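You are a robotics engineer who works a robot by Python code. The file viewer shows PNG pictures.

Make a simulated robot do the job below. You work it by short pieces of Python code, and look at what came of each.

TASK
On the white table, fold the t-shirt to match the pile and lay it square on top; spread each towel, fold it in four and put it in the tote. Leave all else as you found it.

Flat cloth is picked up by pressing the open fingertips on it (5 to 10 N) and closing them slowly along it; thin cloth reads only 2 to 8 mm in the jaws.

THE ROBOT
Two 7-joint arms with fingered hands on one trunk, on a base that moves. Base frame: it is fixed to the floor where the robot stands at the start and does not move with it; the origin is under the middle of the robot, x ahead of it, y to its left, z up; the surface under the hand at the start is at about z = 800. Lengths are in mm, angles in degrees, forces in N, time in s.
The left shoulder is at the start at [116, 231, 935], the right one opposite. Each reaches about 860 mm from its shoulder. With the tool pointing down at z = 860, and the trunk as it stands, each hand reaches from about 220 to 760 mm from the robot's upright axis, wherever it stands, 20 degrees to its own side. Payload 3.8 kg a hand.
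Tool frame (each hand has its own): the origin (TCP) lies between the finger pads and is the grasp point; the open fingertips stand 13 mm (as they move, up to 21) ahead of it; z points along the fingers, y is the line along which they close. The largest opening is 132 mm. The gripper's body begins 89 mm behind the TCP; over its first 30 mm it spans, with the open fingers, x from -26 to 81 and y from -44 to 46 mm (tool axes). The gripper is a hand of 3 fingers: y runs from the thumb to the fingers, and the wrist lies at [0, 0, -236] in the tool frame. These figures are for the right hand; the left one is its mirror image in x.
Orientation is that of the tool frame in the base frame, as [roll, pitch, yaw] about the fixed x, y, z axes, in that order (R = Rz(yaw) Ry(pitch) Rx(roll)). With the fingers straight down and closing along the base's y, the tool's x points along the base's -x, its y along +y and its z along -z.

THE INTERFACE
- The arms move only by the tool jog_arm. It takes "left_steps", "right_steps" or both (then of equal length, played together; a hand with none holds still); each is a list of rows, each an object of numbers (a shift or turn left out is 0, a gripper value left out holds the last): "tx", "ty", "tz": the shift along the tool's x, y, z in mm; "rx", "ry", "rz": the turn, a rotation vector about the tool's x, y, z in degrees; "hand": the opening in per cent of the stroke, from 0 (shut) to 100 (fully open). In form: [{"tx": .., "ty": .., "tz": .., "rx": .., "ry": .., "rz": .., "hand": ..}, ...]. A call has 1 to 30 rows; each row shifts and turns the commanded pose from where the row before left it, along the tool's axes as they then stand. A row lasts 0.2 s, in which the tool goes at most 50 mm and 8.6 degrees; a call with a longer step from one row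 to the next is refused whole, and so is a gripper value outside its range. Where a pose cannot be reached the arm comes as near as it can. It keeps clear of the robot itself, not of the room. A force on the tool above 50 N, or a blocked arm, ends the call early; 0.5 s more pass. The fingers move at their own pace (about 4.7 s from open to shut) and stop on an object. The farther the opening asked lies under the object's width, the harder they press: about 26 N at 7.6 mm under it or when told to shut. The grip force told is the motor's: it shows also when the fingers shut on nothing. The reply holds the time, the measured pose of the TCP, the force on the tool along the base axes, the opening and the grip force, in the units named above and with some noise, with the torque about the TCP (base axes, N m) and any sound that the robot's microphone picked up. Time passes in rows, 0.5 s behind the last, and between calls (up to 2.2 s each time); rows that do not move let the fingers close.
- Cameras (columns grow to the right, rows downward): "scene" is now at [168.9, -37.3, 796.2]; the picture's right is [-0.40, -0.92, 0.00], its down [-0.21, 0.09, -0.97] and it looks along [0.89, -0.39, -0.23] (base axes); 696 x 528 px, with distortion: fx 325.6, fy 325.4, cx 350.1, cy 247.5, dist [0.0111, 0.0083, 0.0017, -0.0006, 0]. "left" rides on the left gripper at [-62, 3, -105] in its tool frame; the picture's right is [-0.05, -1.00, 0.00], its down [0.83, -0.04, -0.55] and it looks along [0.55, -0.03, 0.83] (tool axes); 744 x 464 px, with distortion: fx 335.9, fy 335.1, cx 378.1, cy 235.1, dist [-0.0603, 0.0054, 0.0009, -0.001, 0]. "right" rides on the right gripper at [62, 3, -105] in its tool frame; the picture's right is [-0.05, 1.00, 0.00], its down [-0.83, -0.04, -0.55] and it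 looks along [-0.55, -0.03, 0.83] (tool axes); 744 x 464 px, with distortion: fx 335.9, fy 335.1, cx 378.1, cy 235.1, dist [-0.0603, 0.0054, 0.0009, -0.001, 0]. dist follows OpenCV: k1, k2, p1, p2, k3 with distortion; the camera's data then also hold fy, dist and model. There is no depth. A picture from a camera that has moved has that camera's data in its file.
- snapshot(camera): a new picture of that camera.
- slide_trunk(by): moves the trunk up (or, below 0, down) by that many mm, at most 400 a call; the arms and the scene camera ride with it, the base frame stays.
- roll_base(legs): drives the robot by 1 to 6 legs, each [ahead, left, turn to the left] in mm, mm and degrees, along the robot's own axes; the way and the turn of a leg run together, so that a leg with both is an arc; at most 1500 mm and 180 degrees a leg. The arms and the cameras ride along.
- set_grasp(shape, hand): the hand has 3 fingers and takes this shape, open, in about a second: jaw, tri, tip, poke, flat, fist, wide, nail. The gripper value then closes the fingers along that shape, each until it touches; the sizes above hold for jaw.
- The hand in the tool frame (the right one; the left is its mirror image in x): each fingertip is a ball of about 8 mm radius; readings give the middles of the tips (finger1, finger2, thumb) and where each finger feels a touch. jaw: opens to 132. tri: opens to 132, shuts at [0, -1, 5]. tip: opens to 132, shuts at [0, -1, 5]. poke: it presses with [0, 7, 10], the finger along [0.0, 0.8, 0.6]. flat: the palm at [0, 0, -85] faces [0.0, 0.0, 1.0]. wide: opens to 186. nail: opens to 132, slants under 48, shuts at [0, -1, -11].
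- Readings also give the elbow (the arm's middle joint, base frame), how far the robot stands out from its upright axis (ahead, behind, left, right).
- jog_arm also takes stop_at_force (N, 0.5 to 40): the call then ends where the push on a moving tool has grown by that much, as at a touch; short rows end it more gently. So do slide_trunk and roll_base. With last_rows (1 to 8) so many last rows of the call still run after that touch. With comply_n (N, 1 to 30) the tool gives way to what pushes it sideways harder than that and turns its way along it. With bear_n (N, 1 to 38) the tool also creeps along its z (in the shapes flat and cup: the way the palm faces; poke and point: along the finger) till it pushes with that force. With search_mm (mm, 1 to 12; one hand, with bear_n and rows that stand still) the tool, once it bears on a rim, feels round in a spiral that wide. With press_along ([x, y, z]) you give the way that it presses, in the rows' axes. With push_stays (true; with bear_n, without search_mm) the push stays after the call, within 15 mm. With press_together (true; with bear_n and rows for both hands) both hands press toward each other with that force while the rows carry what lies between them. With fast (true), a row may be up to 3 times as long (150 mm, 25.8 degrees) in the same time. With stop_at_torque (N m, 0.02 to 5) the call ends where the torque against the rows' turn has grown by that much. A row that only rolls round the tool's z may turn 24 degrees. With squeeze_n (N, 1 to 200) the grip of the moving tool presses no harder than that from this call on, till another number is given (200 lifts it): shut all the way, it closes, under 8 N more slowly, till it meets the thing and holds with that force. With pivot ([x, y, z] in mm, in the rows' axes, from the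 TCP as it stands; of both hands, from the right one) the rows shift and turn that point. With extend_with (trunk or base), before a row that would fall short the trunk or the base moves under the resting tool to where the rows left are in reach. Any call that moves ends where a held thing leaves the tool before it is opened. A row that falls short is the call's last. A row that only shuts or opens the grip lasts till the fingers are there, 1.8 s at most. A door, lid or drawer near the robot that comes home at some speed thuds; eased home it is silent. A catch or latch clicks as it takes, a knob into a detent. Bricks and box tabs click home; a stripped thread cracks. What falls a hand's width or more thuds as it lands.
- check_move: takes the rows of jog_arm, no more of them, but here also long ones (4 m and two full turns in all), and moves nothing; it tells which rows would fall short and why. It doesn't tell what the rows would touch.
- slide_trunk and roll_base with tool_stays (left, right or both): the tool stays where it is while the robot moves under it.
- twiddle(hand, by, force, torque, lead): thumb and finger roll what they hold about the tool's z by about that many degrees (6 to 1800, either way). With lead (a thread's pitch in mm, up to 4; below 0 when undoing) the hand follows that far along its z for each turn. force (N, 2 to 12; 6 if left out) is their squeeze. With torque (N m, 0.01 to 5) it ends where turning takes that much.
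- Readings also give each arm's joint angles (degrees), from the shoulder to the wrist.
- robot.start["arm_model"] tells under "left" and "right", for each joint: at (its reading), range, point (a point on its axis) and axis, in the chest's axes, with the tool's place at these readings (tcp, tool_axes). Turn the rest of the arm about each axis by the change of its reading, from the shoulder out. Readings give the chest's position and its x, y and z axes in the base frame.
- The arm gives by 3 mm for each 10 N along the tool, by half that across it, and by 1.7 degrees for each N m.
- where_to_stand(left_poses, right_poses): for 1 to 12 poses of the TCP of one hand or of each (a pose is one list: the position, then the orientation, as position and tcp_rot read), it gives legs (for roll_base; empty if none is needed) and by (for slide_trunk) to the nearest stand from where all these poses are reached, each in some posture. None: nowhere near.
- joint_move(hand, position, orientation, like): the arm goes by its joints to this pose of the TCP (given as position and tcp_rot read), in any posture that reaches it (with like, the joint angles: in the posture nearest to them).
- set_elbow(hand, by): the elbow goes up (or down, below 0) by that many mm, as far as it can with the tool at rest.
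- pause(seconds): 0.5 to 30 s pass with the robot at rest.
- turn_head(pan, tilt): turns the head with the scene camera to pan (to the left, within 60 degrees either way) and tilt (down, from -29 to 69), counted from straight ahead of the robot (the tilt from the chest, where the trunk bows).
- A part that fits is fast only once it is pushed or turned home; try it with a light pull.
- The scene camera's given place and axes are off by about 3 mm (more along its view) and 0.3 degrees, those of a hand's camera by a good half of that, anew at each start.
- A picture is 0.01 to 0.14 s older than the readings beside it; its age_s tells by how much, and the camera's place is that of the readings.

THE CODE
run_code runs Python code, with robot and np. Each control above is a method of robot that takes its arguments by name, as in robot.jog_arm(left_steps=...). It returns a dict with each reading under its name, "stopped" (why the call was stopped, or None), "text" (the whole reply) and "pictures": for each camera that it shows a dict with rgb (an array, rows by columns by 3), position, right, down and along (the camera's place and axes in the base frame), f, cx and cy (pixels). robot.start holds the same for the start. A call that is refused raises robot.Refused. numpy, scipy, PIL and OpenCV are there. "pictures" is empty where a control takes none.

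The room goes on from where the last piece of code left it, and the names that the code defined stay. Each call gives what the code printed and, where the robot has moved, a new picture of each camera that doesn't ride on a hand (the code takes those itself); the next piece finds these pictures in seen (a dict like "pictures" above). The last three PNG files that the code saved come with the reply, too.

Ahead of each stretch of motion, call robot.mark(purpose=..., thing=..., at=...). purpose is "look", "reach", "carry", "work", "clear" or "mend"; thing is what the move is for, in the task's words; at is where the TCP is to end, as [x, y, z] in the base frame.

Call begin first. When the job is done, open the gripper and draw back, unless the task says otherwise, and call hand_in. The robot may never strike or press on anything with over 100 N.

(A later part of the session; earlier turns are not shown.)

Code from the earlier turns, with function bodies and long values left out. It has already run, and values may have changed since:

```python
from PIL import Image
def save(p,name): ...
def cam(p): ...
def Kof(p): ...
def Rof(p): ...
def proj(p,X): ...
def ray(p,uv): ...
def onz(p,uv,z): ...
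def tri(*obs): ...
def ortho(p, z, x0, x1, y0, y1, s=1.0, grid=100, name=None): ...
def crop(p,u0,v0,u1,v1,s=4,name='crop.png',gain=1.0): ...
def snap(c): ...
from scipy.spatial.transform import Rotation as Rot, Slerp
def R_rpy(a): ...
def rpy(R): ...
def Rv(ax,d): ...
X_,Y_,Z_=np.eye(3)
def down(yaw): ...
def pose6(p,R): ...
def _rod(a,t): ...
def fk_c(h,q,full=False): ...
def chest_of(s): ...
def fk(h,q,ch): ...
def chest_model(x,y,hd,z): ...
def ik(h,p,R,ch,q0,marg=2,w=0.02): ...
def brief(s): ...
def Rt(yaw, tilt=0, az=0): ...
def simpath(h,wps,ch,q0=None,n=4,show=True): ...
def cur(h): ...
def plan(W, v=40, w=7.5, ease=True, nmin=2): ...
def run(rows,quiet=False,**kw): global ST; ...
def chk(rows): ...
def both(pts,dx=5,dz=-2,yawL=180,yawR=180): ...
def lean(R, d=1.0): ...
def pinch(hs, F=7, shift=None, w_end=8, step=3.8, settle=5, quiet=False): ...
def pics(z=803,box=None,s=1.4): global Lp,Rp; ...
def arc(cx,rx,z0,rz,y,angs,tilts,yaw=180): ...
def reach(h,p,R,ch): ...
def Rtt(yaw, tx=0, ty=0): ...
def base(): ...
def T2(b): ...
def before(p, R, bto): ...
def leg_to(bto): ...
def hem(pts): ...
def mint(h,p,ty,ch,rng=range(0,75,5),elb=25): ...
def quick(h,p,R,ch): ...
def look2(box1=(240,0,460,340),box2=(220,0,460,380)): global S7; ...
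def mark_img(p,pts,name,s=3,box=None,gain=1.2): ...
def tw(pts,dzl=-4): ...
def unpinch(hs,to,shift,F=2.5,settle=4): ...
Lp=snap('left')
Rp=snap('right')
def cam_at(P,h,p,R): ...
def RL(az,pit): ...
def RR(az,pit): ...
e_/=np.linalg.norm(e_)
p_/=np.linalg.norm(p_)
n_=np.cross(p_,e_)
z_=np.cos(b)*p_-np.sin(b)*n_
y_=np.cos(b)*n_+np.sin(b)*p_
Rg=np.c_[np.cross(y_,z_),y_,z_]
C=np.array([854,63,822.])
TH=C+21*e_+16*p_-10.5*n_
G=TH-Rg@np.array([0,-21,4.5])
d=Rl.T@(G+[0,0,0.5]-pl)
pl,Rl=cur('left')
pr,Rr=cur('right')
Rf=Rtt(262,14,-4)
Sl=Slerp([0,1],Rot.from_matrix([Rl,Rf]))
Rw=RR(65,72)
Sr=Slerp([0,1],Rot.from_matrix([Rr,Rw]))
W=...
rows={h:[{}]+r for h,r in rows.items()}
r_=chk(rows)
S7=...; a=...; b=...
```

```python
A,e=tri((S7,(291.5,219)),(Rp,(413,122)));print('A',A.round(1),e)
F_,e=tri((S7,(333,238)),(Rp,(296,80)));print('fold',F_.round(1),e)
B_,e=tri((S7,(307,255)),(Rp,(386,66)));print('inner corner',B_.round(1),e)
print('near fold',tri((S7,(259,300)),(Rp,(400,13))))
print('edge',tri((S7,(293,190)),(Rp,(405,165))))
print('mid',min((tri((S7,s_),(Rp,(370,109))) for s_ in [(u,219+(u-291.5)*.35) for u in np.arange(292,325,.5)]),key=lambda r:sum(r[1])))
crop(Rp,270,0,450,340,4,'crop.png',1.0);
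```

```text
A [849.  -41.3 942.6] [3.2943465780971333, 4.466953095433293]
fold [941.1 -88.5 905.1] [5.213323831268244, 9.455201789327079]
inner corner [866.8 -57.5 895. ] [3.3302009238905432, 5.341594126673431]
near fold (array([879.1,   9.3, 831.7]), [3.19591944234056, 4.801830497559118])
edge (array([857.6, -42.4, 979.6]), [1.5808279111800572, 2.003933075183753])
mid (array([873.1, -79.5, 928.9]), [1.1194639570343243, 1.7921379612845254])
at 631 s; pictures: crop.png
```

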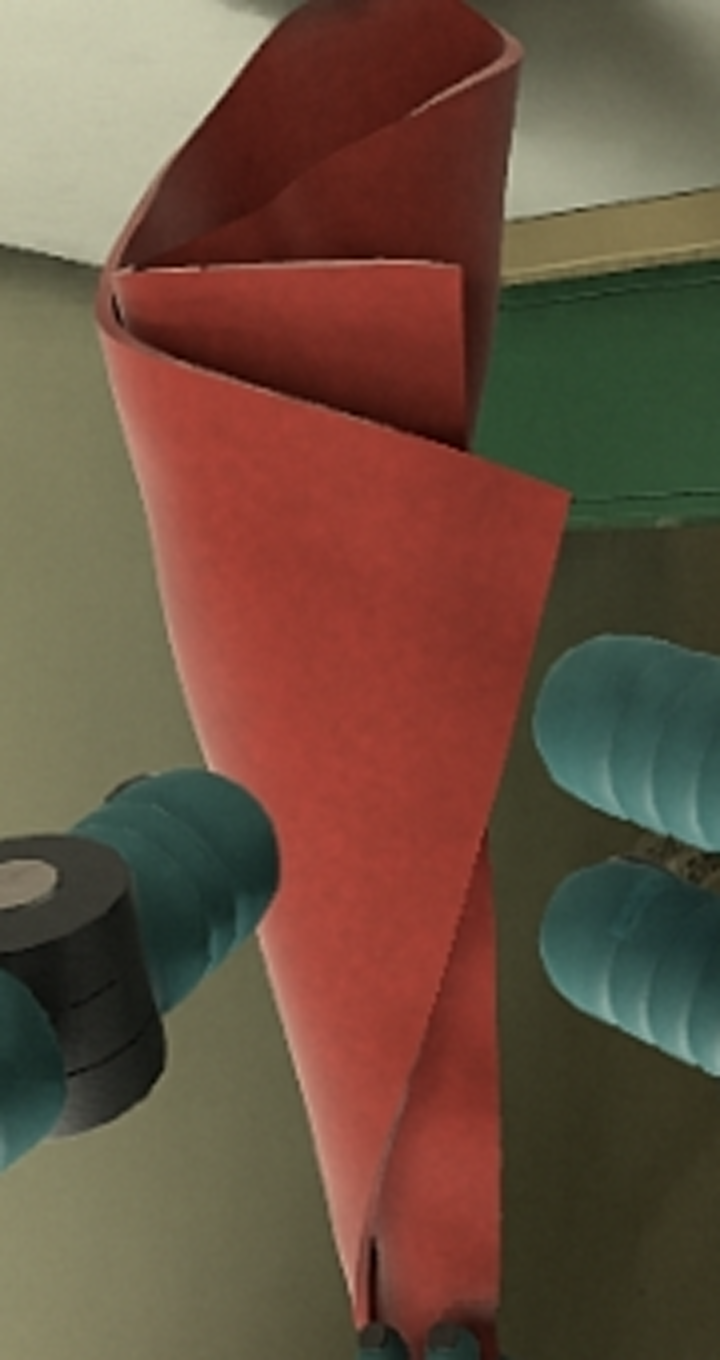

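```python
pl,Rl=cur('left');pr,Rr=cur('right')
for rot in (68,62,56,50):
    P=np.array([912,-50,1188.]);c=P+Rv(Z_,rot)@np.array([-51,8,0])+[0,0,-242]
    Rg=RR(-50+rot+22,78);pg=c+[0,0,16]-Rg[:,2]*72
    W={'left':[((906,-50,1187),Rtt(262+rot/2,14,-4),None),(P,Rtt(262+rot,14,-4),None)],'right':[((pr+pg)/2+[-10,0,0],RR(53,75),None),(pg,Rg,None)]}
    rows=plan(W,v=25,w=6)
    t=robot.check_move(left_steps=rows['left'],right_steps=rows['right'])['text'];print(rot,c.round(),pg.round(),t.split('left fingertips')[0][:200])
    if 'every row' in t:
        robot.mark(purpose='reach',thing='red towel',at=pg.round().tolist())
        run(rows);ST=robot.pause(seconds=1)
        pics();S7=snap('scene')
        a=crop(S7,260,100,420,320,5,None,1.4);b=crop(Rp,270,0,480,275,4,None,1.2)
        Image.fromarray(np.hstack([a,b])).save('crop.png')
        break
```

```text
68 [885. -94. 946.] [ 832. -140.  977.] every row is in reach

t=634.9 stopped=None base=[262.7, -105.6, -0.4] chest=[304.3, -106.1, 1078.2] bow=26.4
 left: p=[912.0, -50.9, 1188.2] rot=[166.1, -3.7, 60.5] F=[-0.1, -0.1, -0.9] w=0.0 gf=26.1 q=[157.9, 24.7, -139.5, 23.1, -23.1, 95.5, 172.2]
 right: p=[830.7, -139.3, 975.8] rot=[-179.5, 77.5, -139.3] F=[1.7, 1.5, 2.2] w=22.6 gf=0.1 q=[135.4, 67.3, -123.6, 129.7, -21.6, -44.7, 40.9]
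left joints allow a turn about the tool's z of: [350.0, 0.0] | right joints allow a turn about the tool's z of: [290.0, -230.0]
at 637 s; pictures: scene, hands.png, crop.png
```

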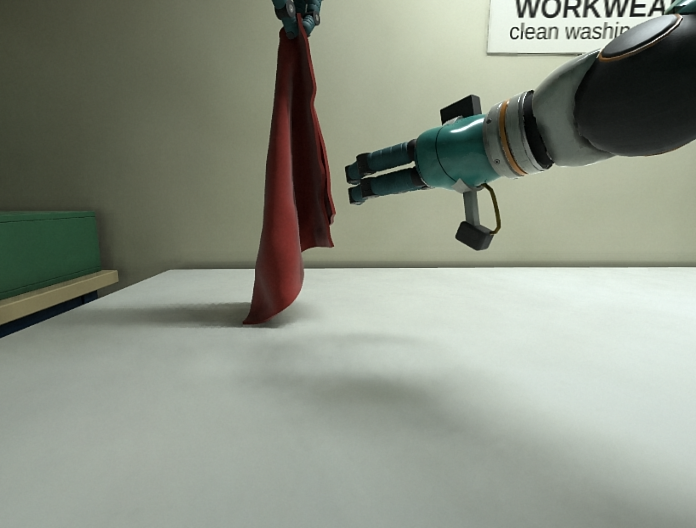

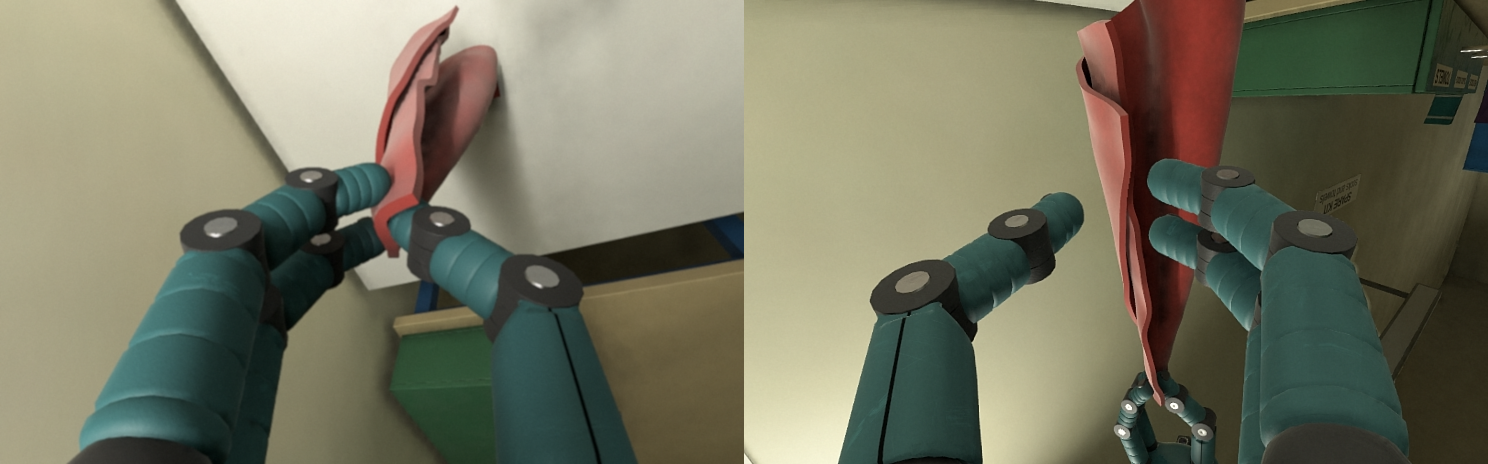

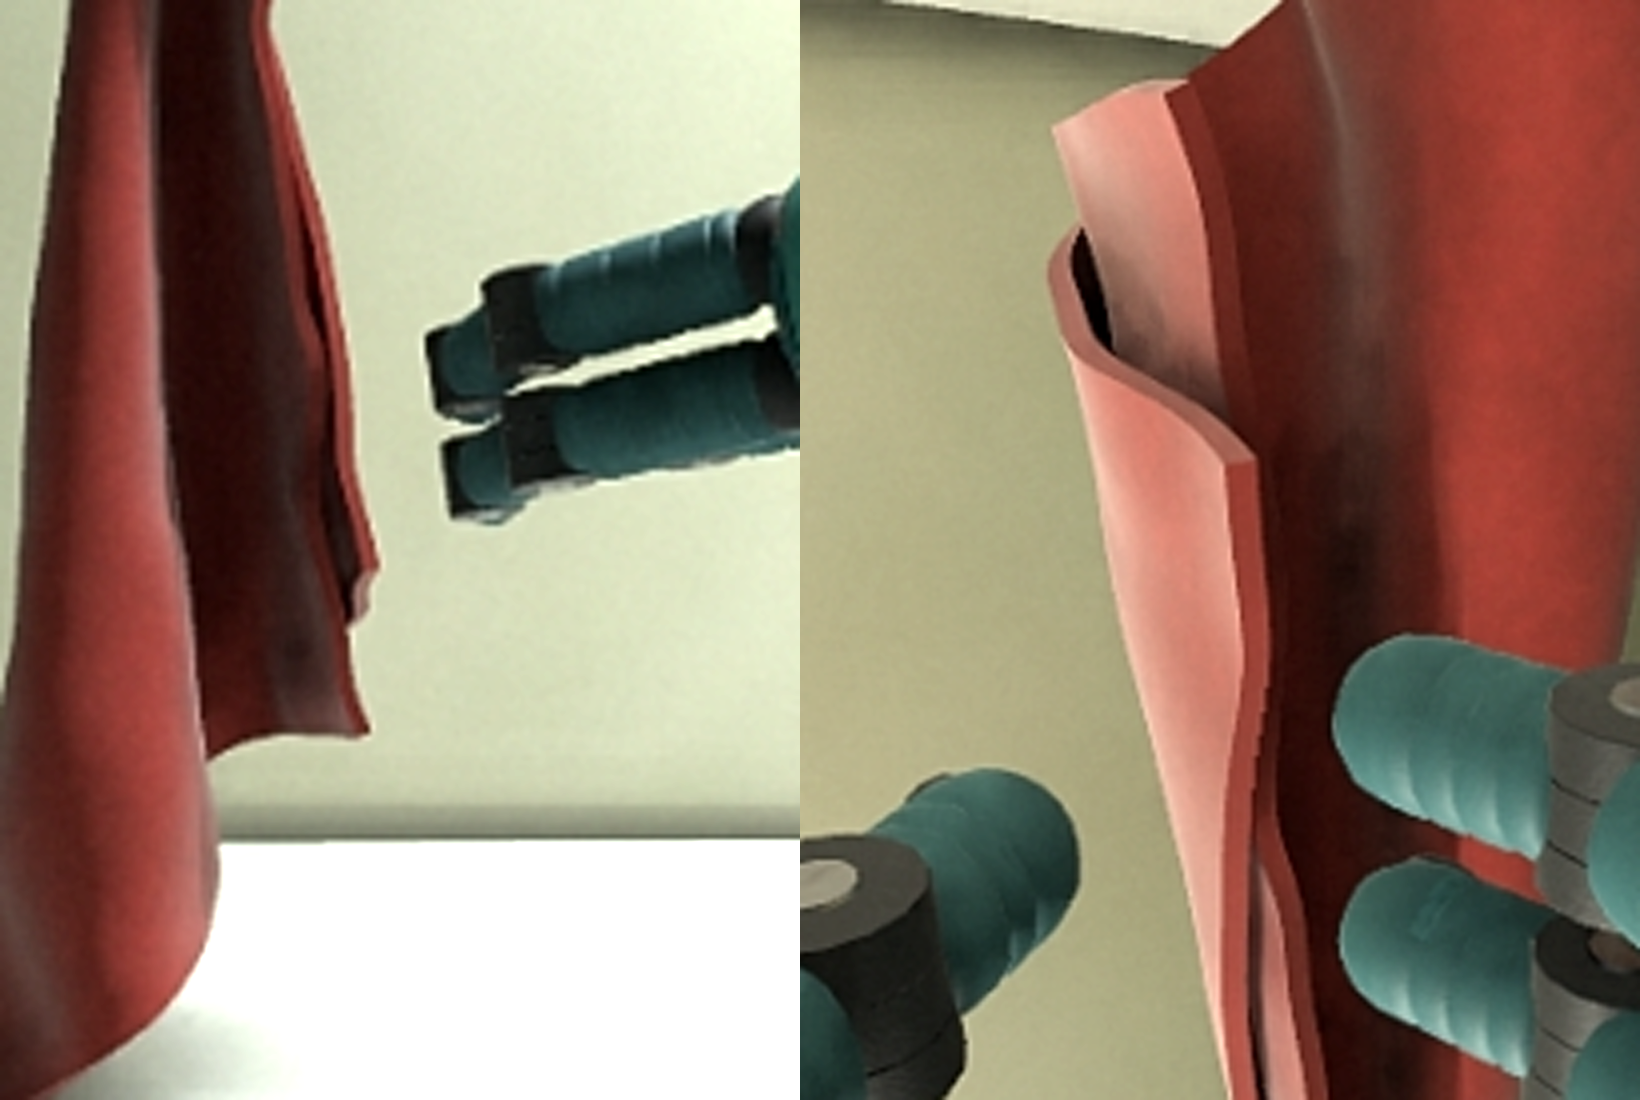

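```python
pr,Rr=cur('right')
A,e=tri((S7,(334,213.7)),(Rp,(379.7,114.7)),(Lp,(456,7.5)));print('A',A.round(1),np.round(e,1),(Rr.T@(A-pr)).round(1))
A,e=tri((Rp,(379.7,114.7)),(Lp,(456,7.5)));print('A',A.round(1),np.round(e,1),(Rr.T@(A-pr)).round(1))
B_,e=tri((S7,(333,246.5)),(Rp,(364,21.5)));print('B',B_.round(1),np.round(e,1),(Rr.T@(B_-pr)).round(1))
def seg(pts,n=20): return [tuple(np.array(a_)*(1-t)+np.array(b_)*t) for a_,b_ in zip(pts[:-1],pts[1:]) for t in np.linspace(0,1,n)]
for uv in [(372,50),(377,80),(380,100)]:
    b=min((tri((S7,s_),(Rp,uv)) for s_ in seg([(333,246.5),(328,225),(323.5,200),(323.5,172)])),key=lambda r:sum(r[1]));print('inner',b[0].round(1),(Rr.T@(b[0]-pr)).round(1))
for uv in [(381,135),(384,160)]:
    b=min((tri((S7,s_),(Rp,uv)) for s_ in seg([(334,213.7),(329.5,195),(328,170)])),key=lambda r:sum(r[1]));print('outer',b[0].round(1),(Rr.T@(b[0]-pr)).round(1))
crop(Lp,380,0,510,130,9,'crop.png',1.3);
```

```text
A [879.8 -94.4 947.3] [4.2 9.2 3.5] [13.5  2.7 70.9]
A [879.2 -96.4 942.6] [1.7 1. ] [18.4  1.6 70.2]
B [893.9 -90.2 901.7] [ 3.7 11. ] [55.1 -3.1 93.9]
inner [890.7 -88.8 910.3] [47.  -0.  90.6]
inner [892.1 -85.3 925.2] [31.8  1.8 90.6]
inner [892.7 -83.2 934.9] [21.8  2.9 90.2]
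outer [883.8 -91.1 953.2] [ 6.6  2.6 74.6]
outer [886.2 -87.7 967.3] [-8.   3.6 75.5]
at 637 s; pictures: crop.png
```

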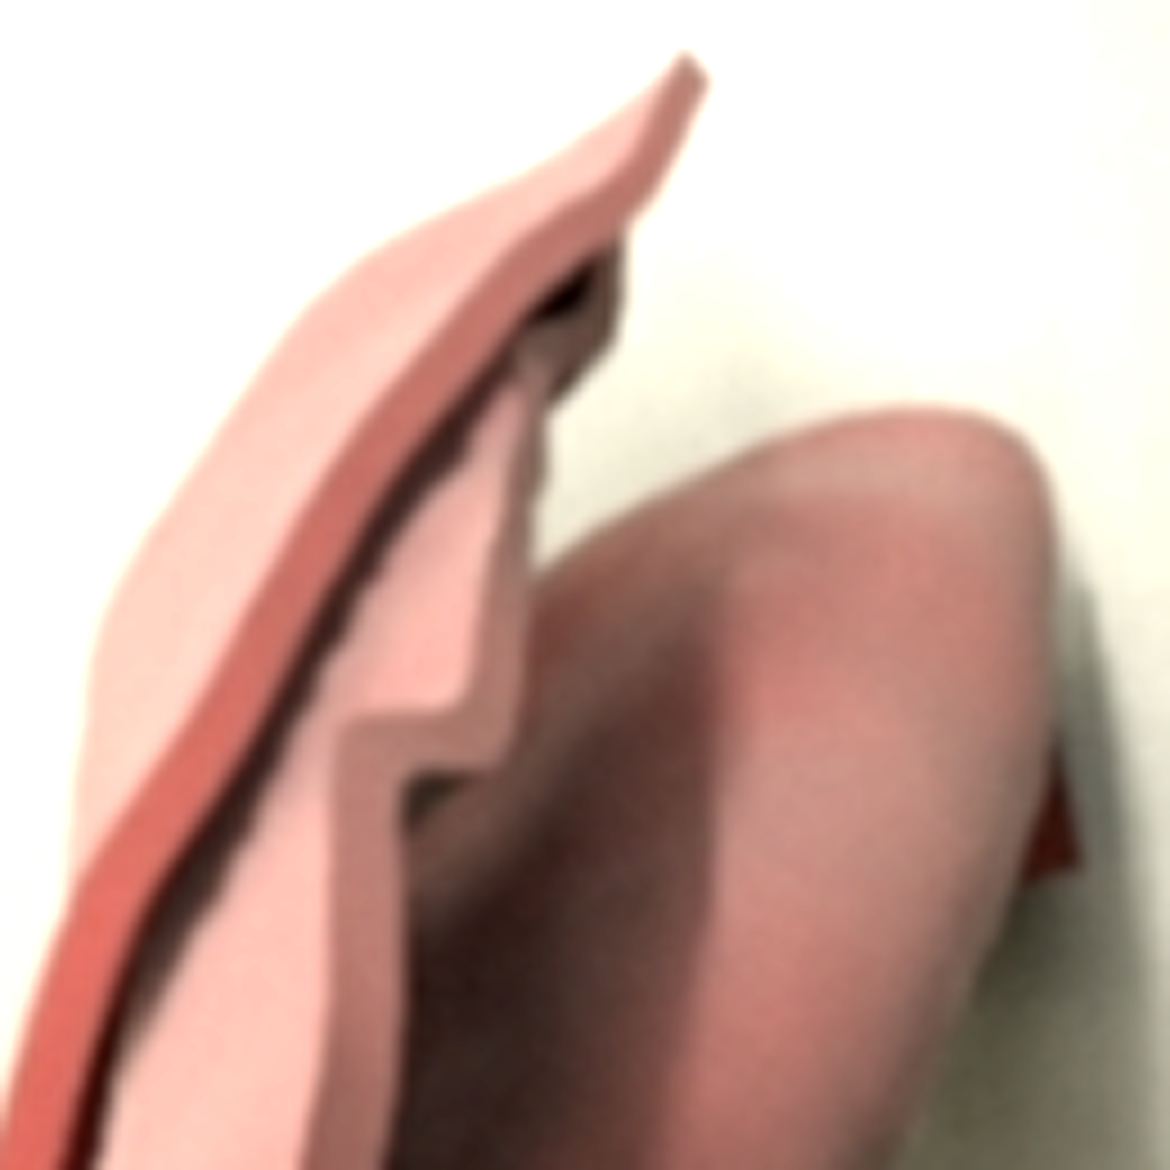

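```python
Ro=Rp
run({'right':[{'tz':12,'ty':1},{'tz':22,'ty':1},{'tz':14}]},quiet=True)
pics();S7=snap('scene');pr,Rr=cur('right');R1=Rp
a=crop(S7,290,160,390,270,8,None,1.4);b=crop(Rp,290,40,470,260,4,None,1.2)
Image.fromarray(np.hstack([a,b])).save('crop.png');print(proj(Rp,[A,B_]))
```

```text
[[372.3 143.8]
 [354.8  34.7]]
at 638 s; pictures: scene, hands.png, crop.png
```

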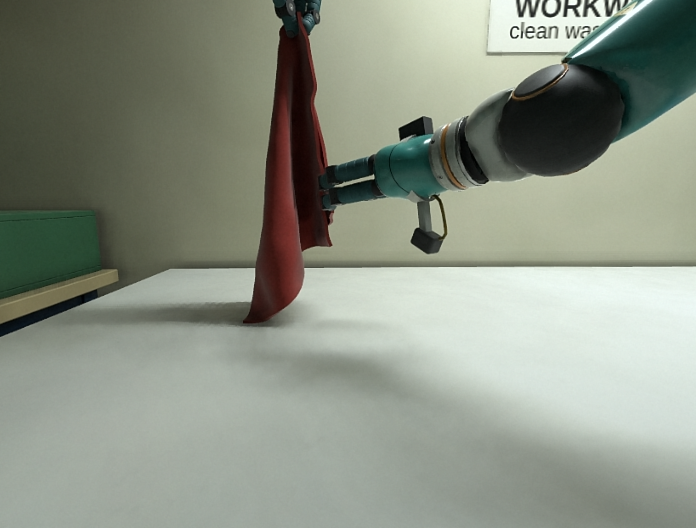

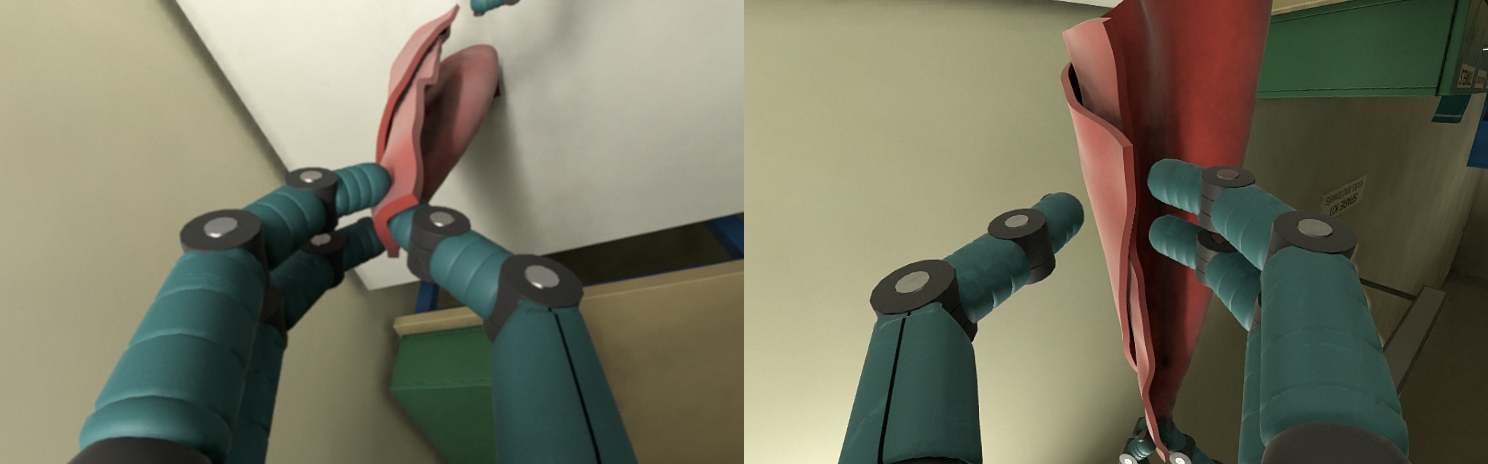

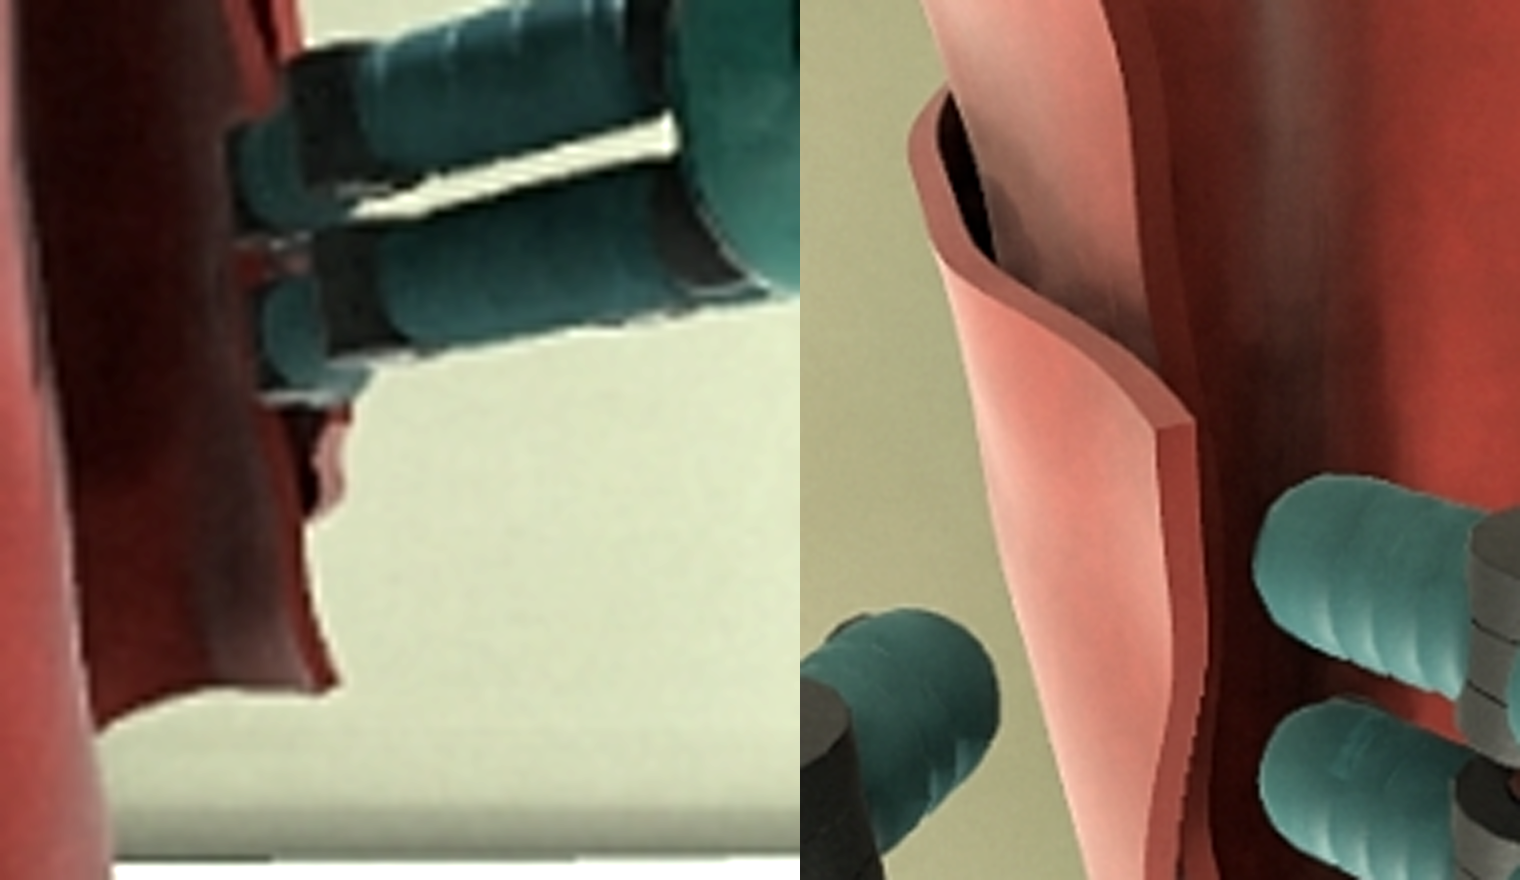

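```python
for obs in [((Rp,(383.6,146.2)),(Lp,(457,7))),((Rp,(383.6,146.2)),(Ro,(379.7,114.7)))]:
    A,e=tri(*obs);print('A',A.round(1),np.round(e,1),(Rr.T@(A-pr)).round(1))
A,e=tri((Rp,(383.6,146.2)),(Lp,(457,7)));At=Rr.T@(A-pr)
d=np.array([At[0]-17.5,At[1]+.5,At[2]+4+11-5]);print(d)
run({'right':[dict(zip(('tx','ty','tz'),map(float,d*f))) for f in (.25,.35,.25,.15)]},quiet=True)
pics();S7=snap('scene')
a=crop(Lp,400,0,510,110,8,None,1.3);b=crop(Rp,290,40,470,260,4,None,1.2)
Image.fromarray(np.hstack([a,b])).save('crop.png')
```

```text
A [877.4 -95.3 943.8] [6.  2.8] [17.7  1.5 21.2]
A [ 866.4 -103.7  942.2] [4.9 3.6] [22.3  2.2  8.1]
[ 0.2  2.  31.2]
at 640 s; pictures: scene, hands.png, crop.png
```

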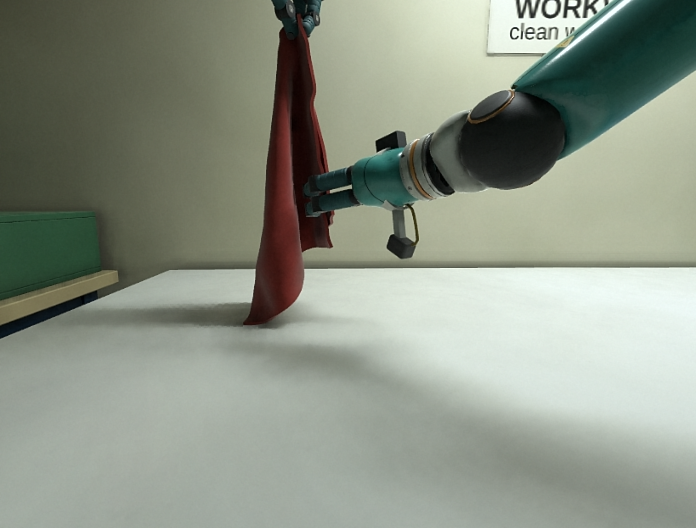

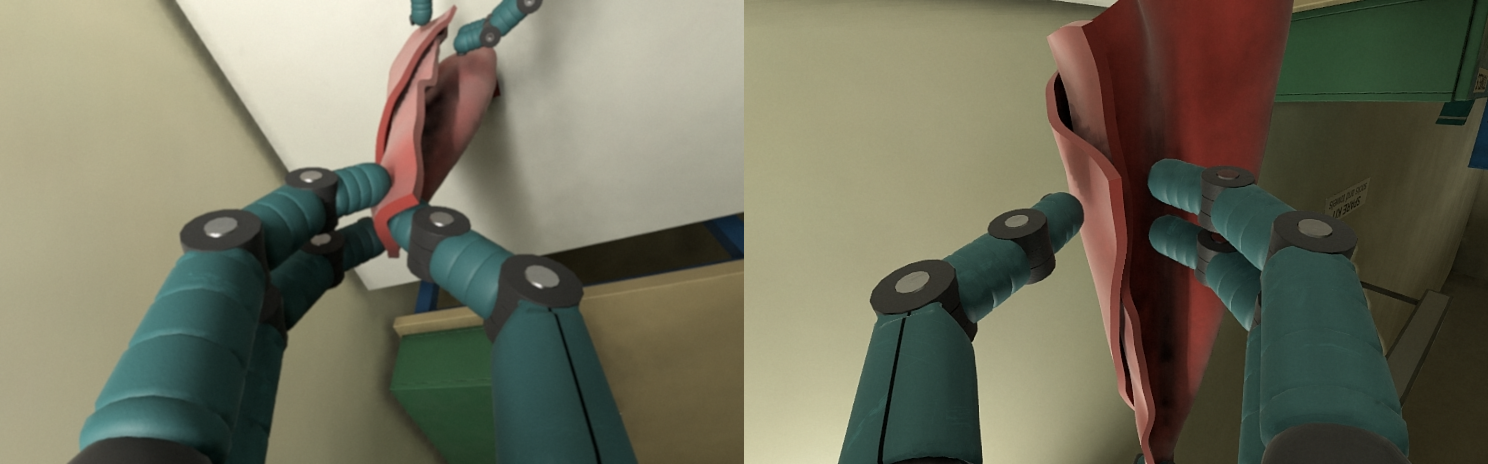

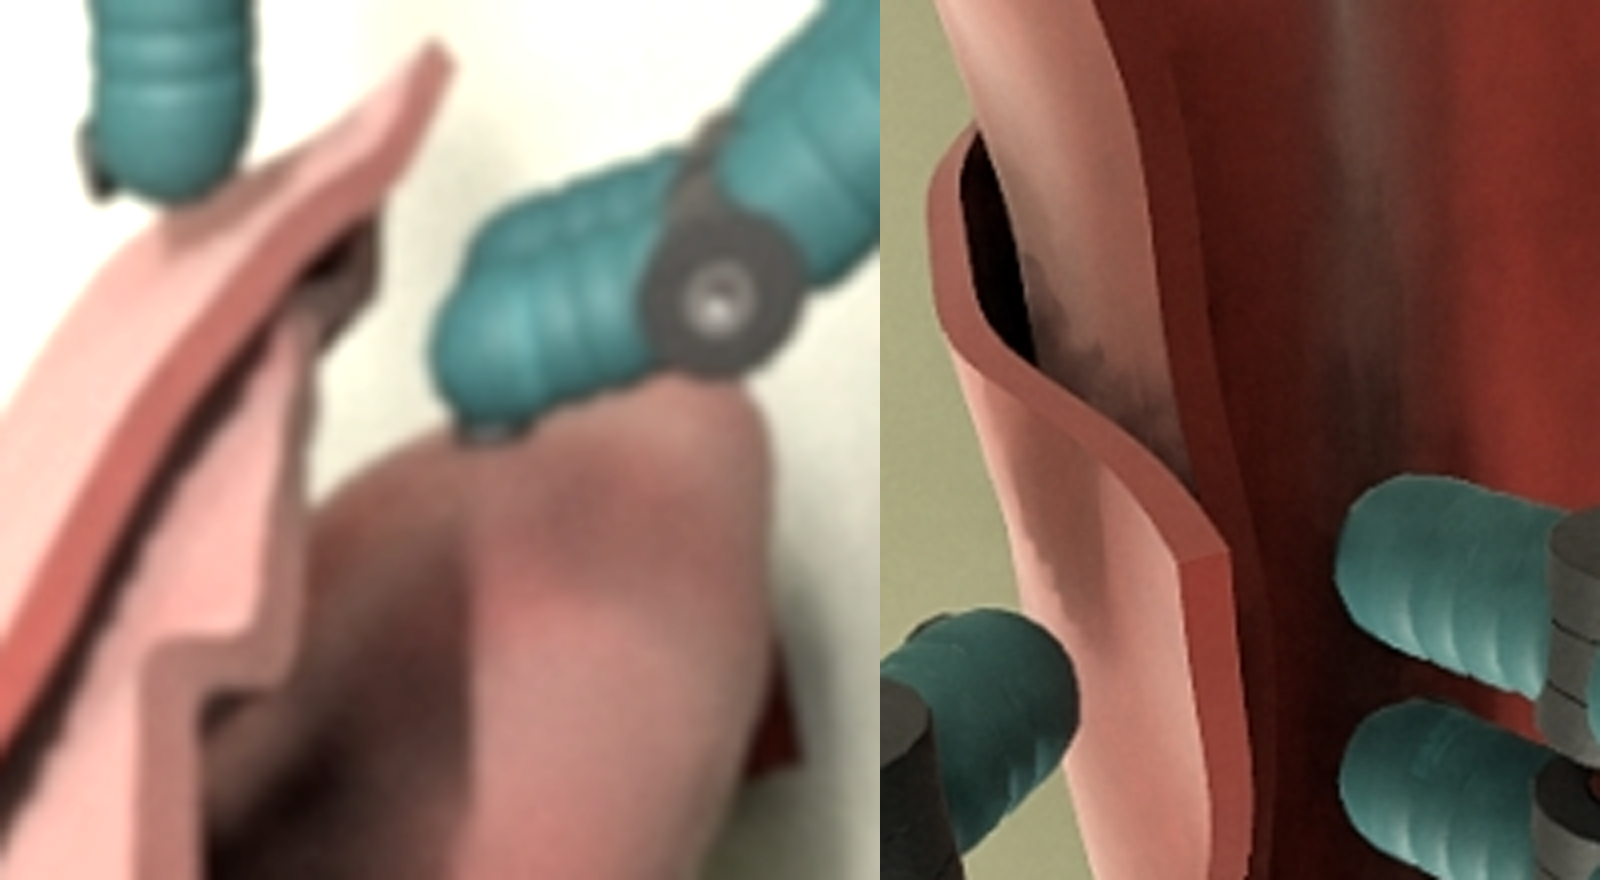

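```python
run({'right':[{'hand':10,'ty':-1},{'hand':0,'ty':-1},{},{},{},{},{}]})
pics();S7=snap('scene')
a=crop(Lp,400,0,510,110,8,None,1.3);b=crop(Rp,290,40,470,260,4,None,1.2)
Image.fromarray(np.hstack([a,b])).save('crop.png')
```

```text
t=641.5 stopped=None base=[262.7, -105.6, -0.4] chest=[304.4, -105.9, 1078.5] bow=26.3
 left: p=[912.2, -50.6, 1188.3] rot=[166.0, -3.7, 60.5] F=[-0.3, -0.2, -0.6] w=0.0 gf=26.4 q=[158.0, 24.8, -139.4, 23.6, -23.1, 95.2, 172.3]
 right: p=[888.4, -87.2, 959.2] rot=[179.0, 77.9, -140.8] F=[1.5, 1.8, 2.4] w=0.0 gf=26.1 q=[131.5, 54.9, -119.5, 114.2, -20.3, -42.1, 44.8]
right joints allow a turn about the tool's z of: [300.0, -240.0]
at 642 s; pictures: scene, hands.png, crop.png
```

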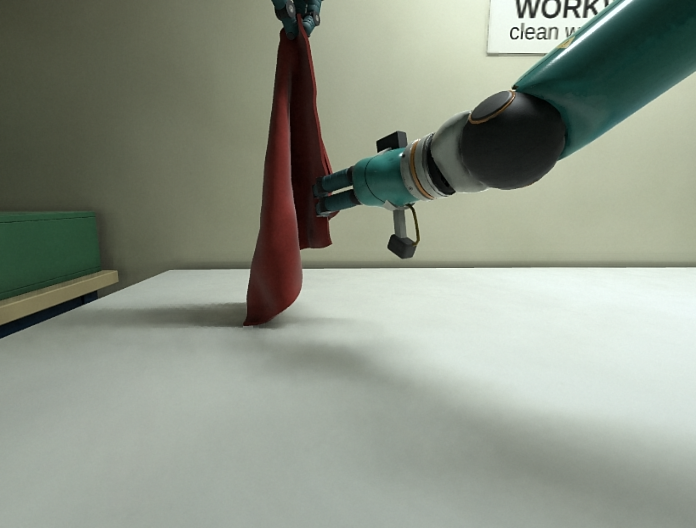

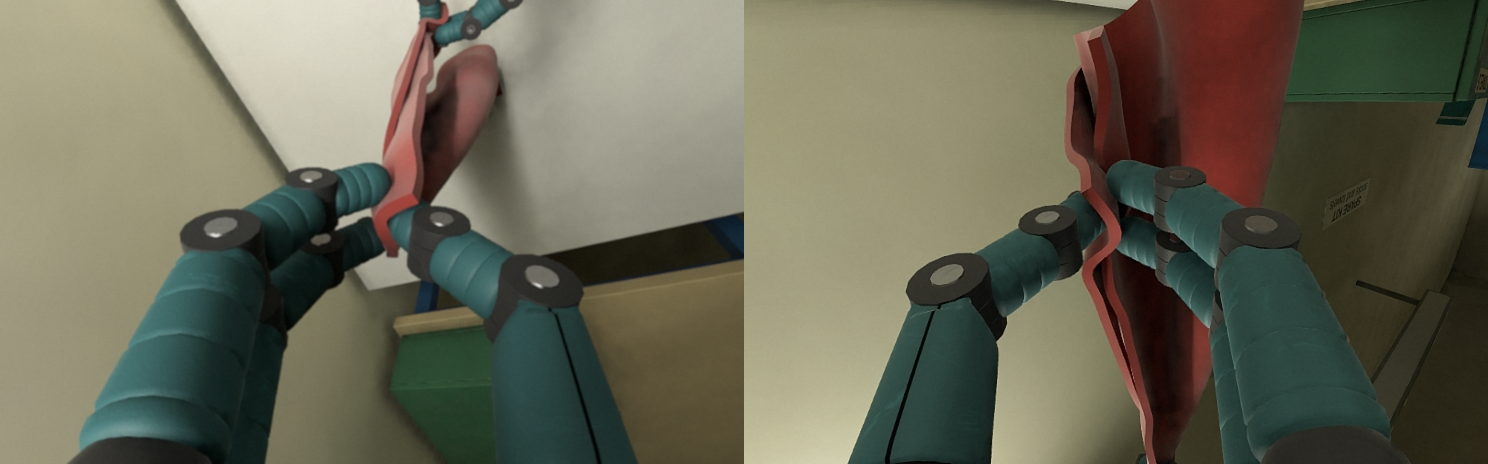

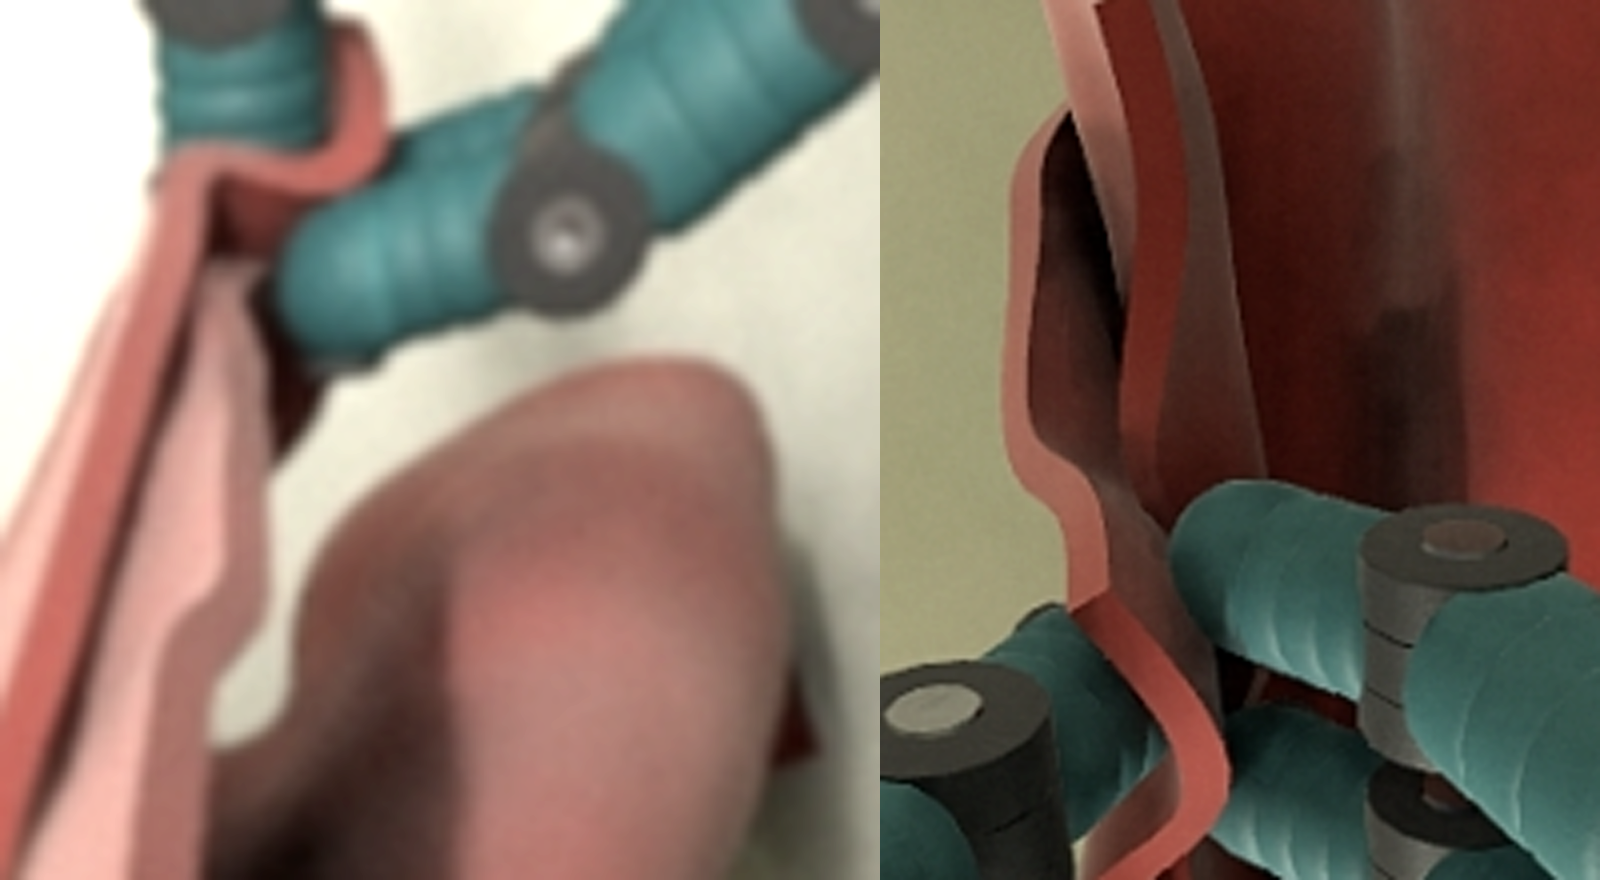

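```python
robot.mark(purpose='work',thing='red towel',at=[950,-229,1125])
W={'left':[((908,-45,1186),Rtt(290,14,-4),None),((905,-25,1180),Rtt(245,15,-5),None),((920,-2,1160),Rtt(208,17,-7),None),((950,19,1128),Rtt(180,20,-6),None)],
   'right':[((885,-120,972),RR(55,75),None),((890,-170,1008),RR(75,58),None),((915,-212,1068),Rtt(178,11,32),None),((950,-229,1128),Rtt(180,20,6),None)]}
print([round(np.linalg.norm(np.array(a[0])-b[0])) for a,b in zip(W['left'],W['right'])])
rows=plan(W,v=30,w=7.5)
r_=chk(rows)
if 'every row' in r_['text']:
    run(rows)
    pics();S7=snap('scene')
```

```text
[228, 225, 229, 248]
21 rows: every row is in reach
left fingertips at the last pose, as now bent (base frame): [[948.0, 30.0, 1121.0], [950.0, 7.0, 1124.0], [960.0, 19.0, 1127.0]]
right fingertips at the last pose, as now bent (base frame): [[948.0, -240.0, 1119.0], [948.0, -216.0, 1123.0], [962.0, -229.0, 1128.0]]
t=646.3 stopped=None base=[262.7, -105.5, -0.4] chest=[304.3, -105.8, 1079.0] bow=26.3
 left: p=[949.1, 18.5, 1128.1] rot=[-159.9, -6.0, -90.2] F=[-0.4, -3.1, -0.7] w=0.0 gf=26.4 q=[149.4, 47.5, -107.0, 52.9, -59.6, 80.4, 34.3]
 right: p=[950.6, -228.1, 1129.1] rot=[-160.0, 5.6, -90.0] F=[1.5, 3.9, 0.4] w=0.0 gf=25.8 q=[142.6, 45.3, -89.9, 49.3, -72.7, 87.3, 35.6]
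left joints allow a turn about the tool's z of: [210.0, -150.0] | right joints allow a turn about the tool's z of: [140.0, -200.0]
at 648 s; pictures: scene, hands.png
```

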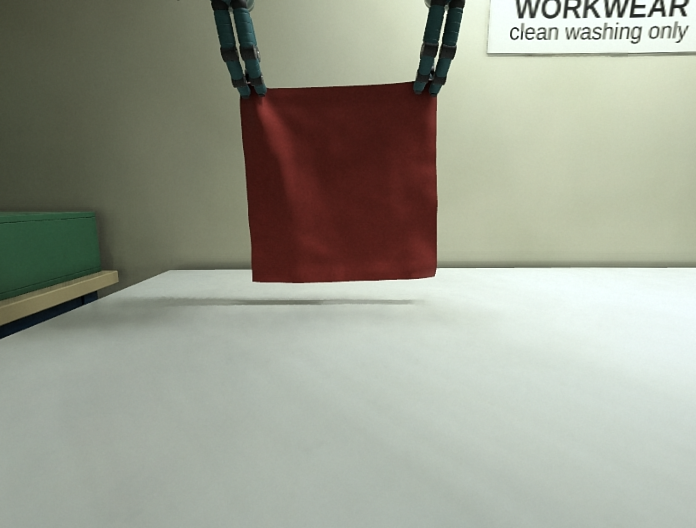

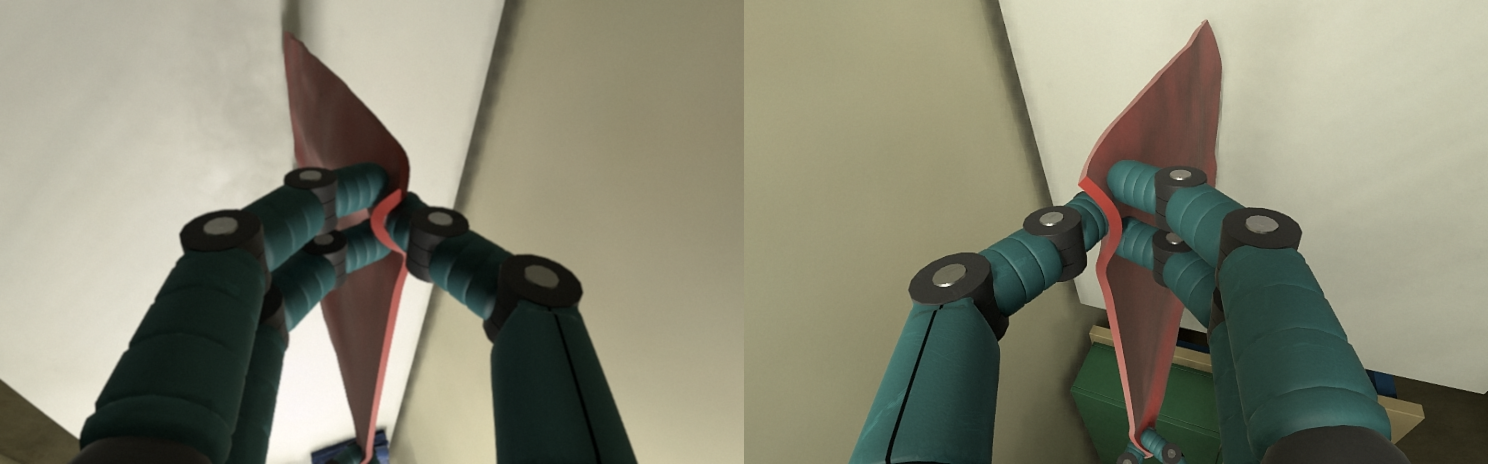

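```python
robot.mark(purpose='work',thing='red towel',at=[675,-226,828])
P=[(990,1120,26),(1015,1100,29),(982,1077,28),(925,1055,25),(860,1018,22),(795,964,20),(735,900,20),(695,855,20),(676,828,20)]
W={'left':[((x,16,z),Rtt(180,t,-6),None) for x,z,t in P],'right':[((x,-226,z-(4 if z>900 else 0)),Rtt(180,t,6),None) for x,z,t in P]}
rows=plan(W,v=26,w=7)
r_=chk(rows)
if 'every row' in r_['text']:
    run(rows)
    pics(804.5,(600,1030,-320,120),1.6);S7=snap('scene')
```

```text
21 rows: every row is in reach
left fingertips at the last pose, as now bent (base frame): [[674.0, 26.0, 821.0], [677.0, 2.0, 825.0], [685.0, 14.0, 828.0]]
right fingertips at the last pose, as now bent (base frame): [[673.0, -237.0, 818.0], [674.0, -213.0, 823.0], [686.0, -226.0, 827.0]]
t=653.5 stopped=None base=[262.7, -105.6, -0.4] chest=[304.6, -105.8, 1077.8] bow=26.4
 left: p=[675.6, 14.5, 829.2] rot=[-160.3, -5.8, -89.4] F=[0.1, -0.4, -0.5] w=0.0 gf=25.6 q=[137.9, 64.5, -118.4, 141.1, -116.4, 56.2, 114.8]
 right: p=[675.6, -225.4, 827.8] rot=[-159.7, 6.0, -89.8] F=[1.6, 1.2, 1.0] w=0.0 gf=26.0 q=[125.7, 66.6, -104.4, 140.9, -116.7, 64.4, 109.3]
left joints allow a turn about the tool's z of: [310.0, -60.0] | right joints allow a turn about the tool's z of: [70.0, -310.0]
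at 654 s; pictures: scene, hands.png, oL.png, oR.png
```

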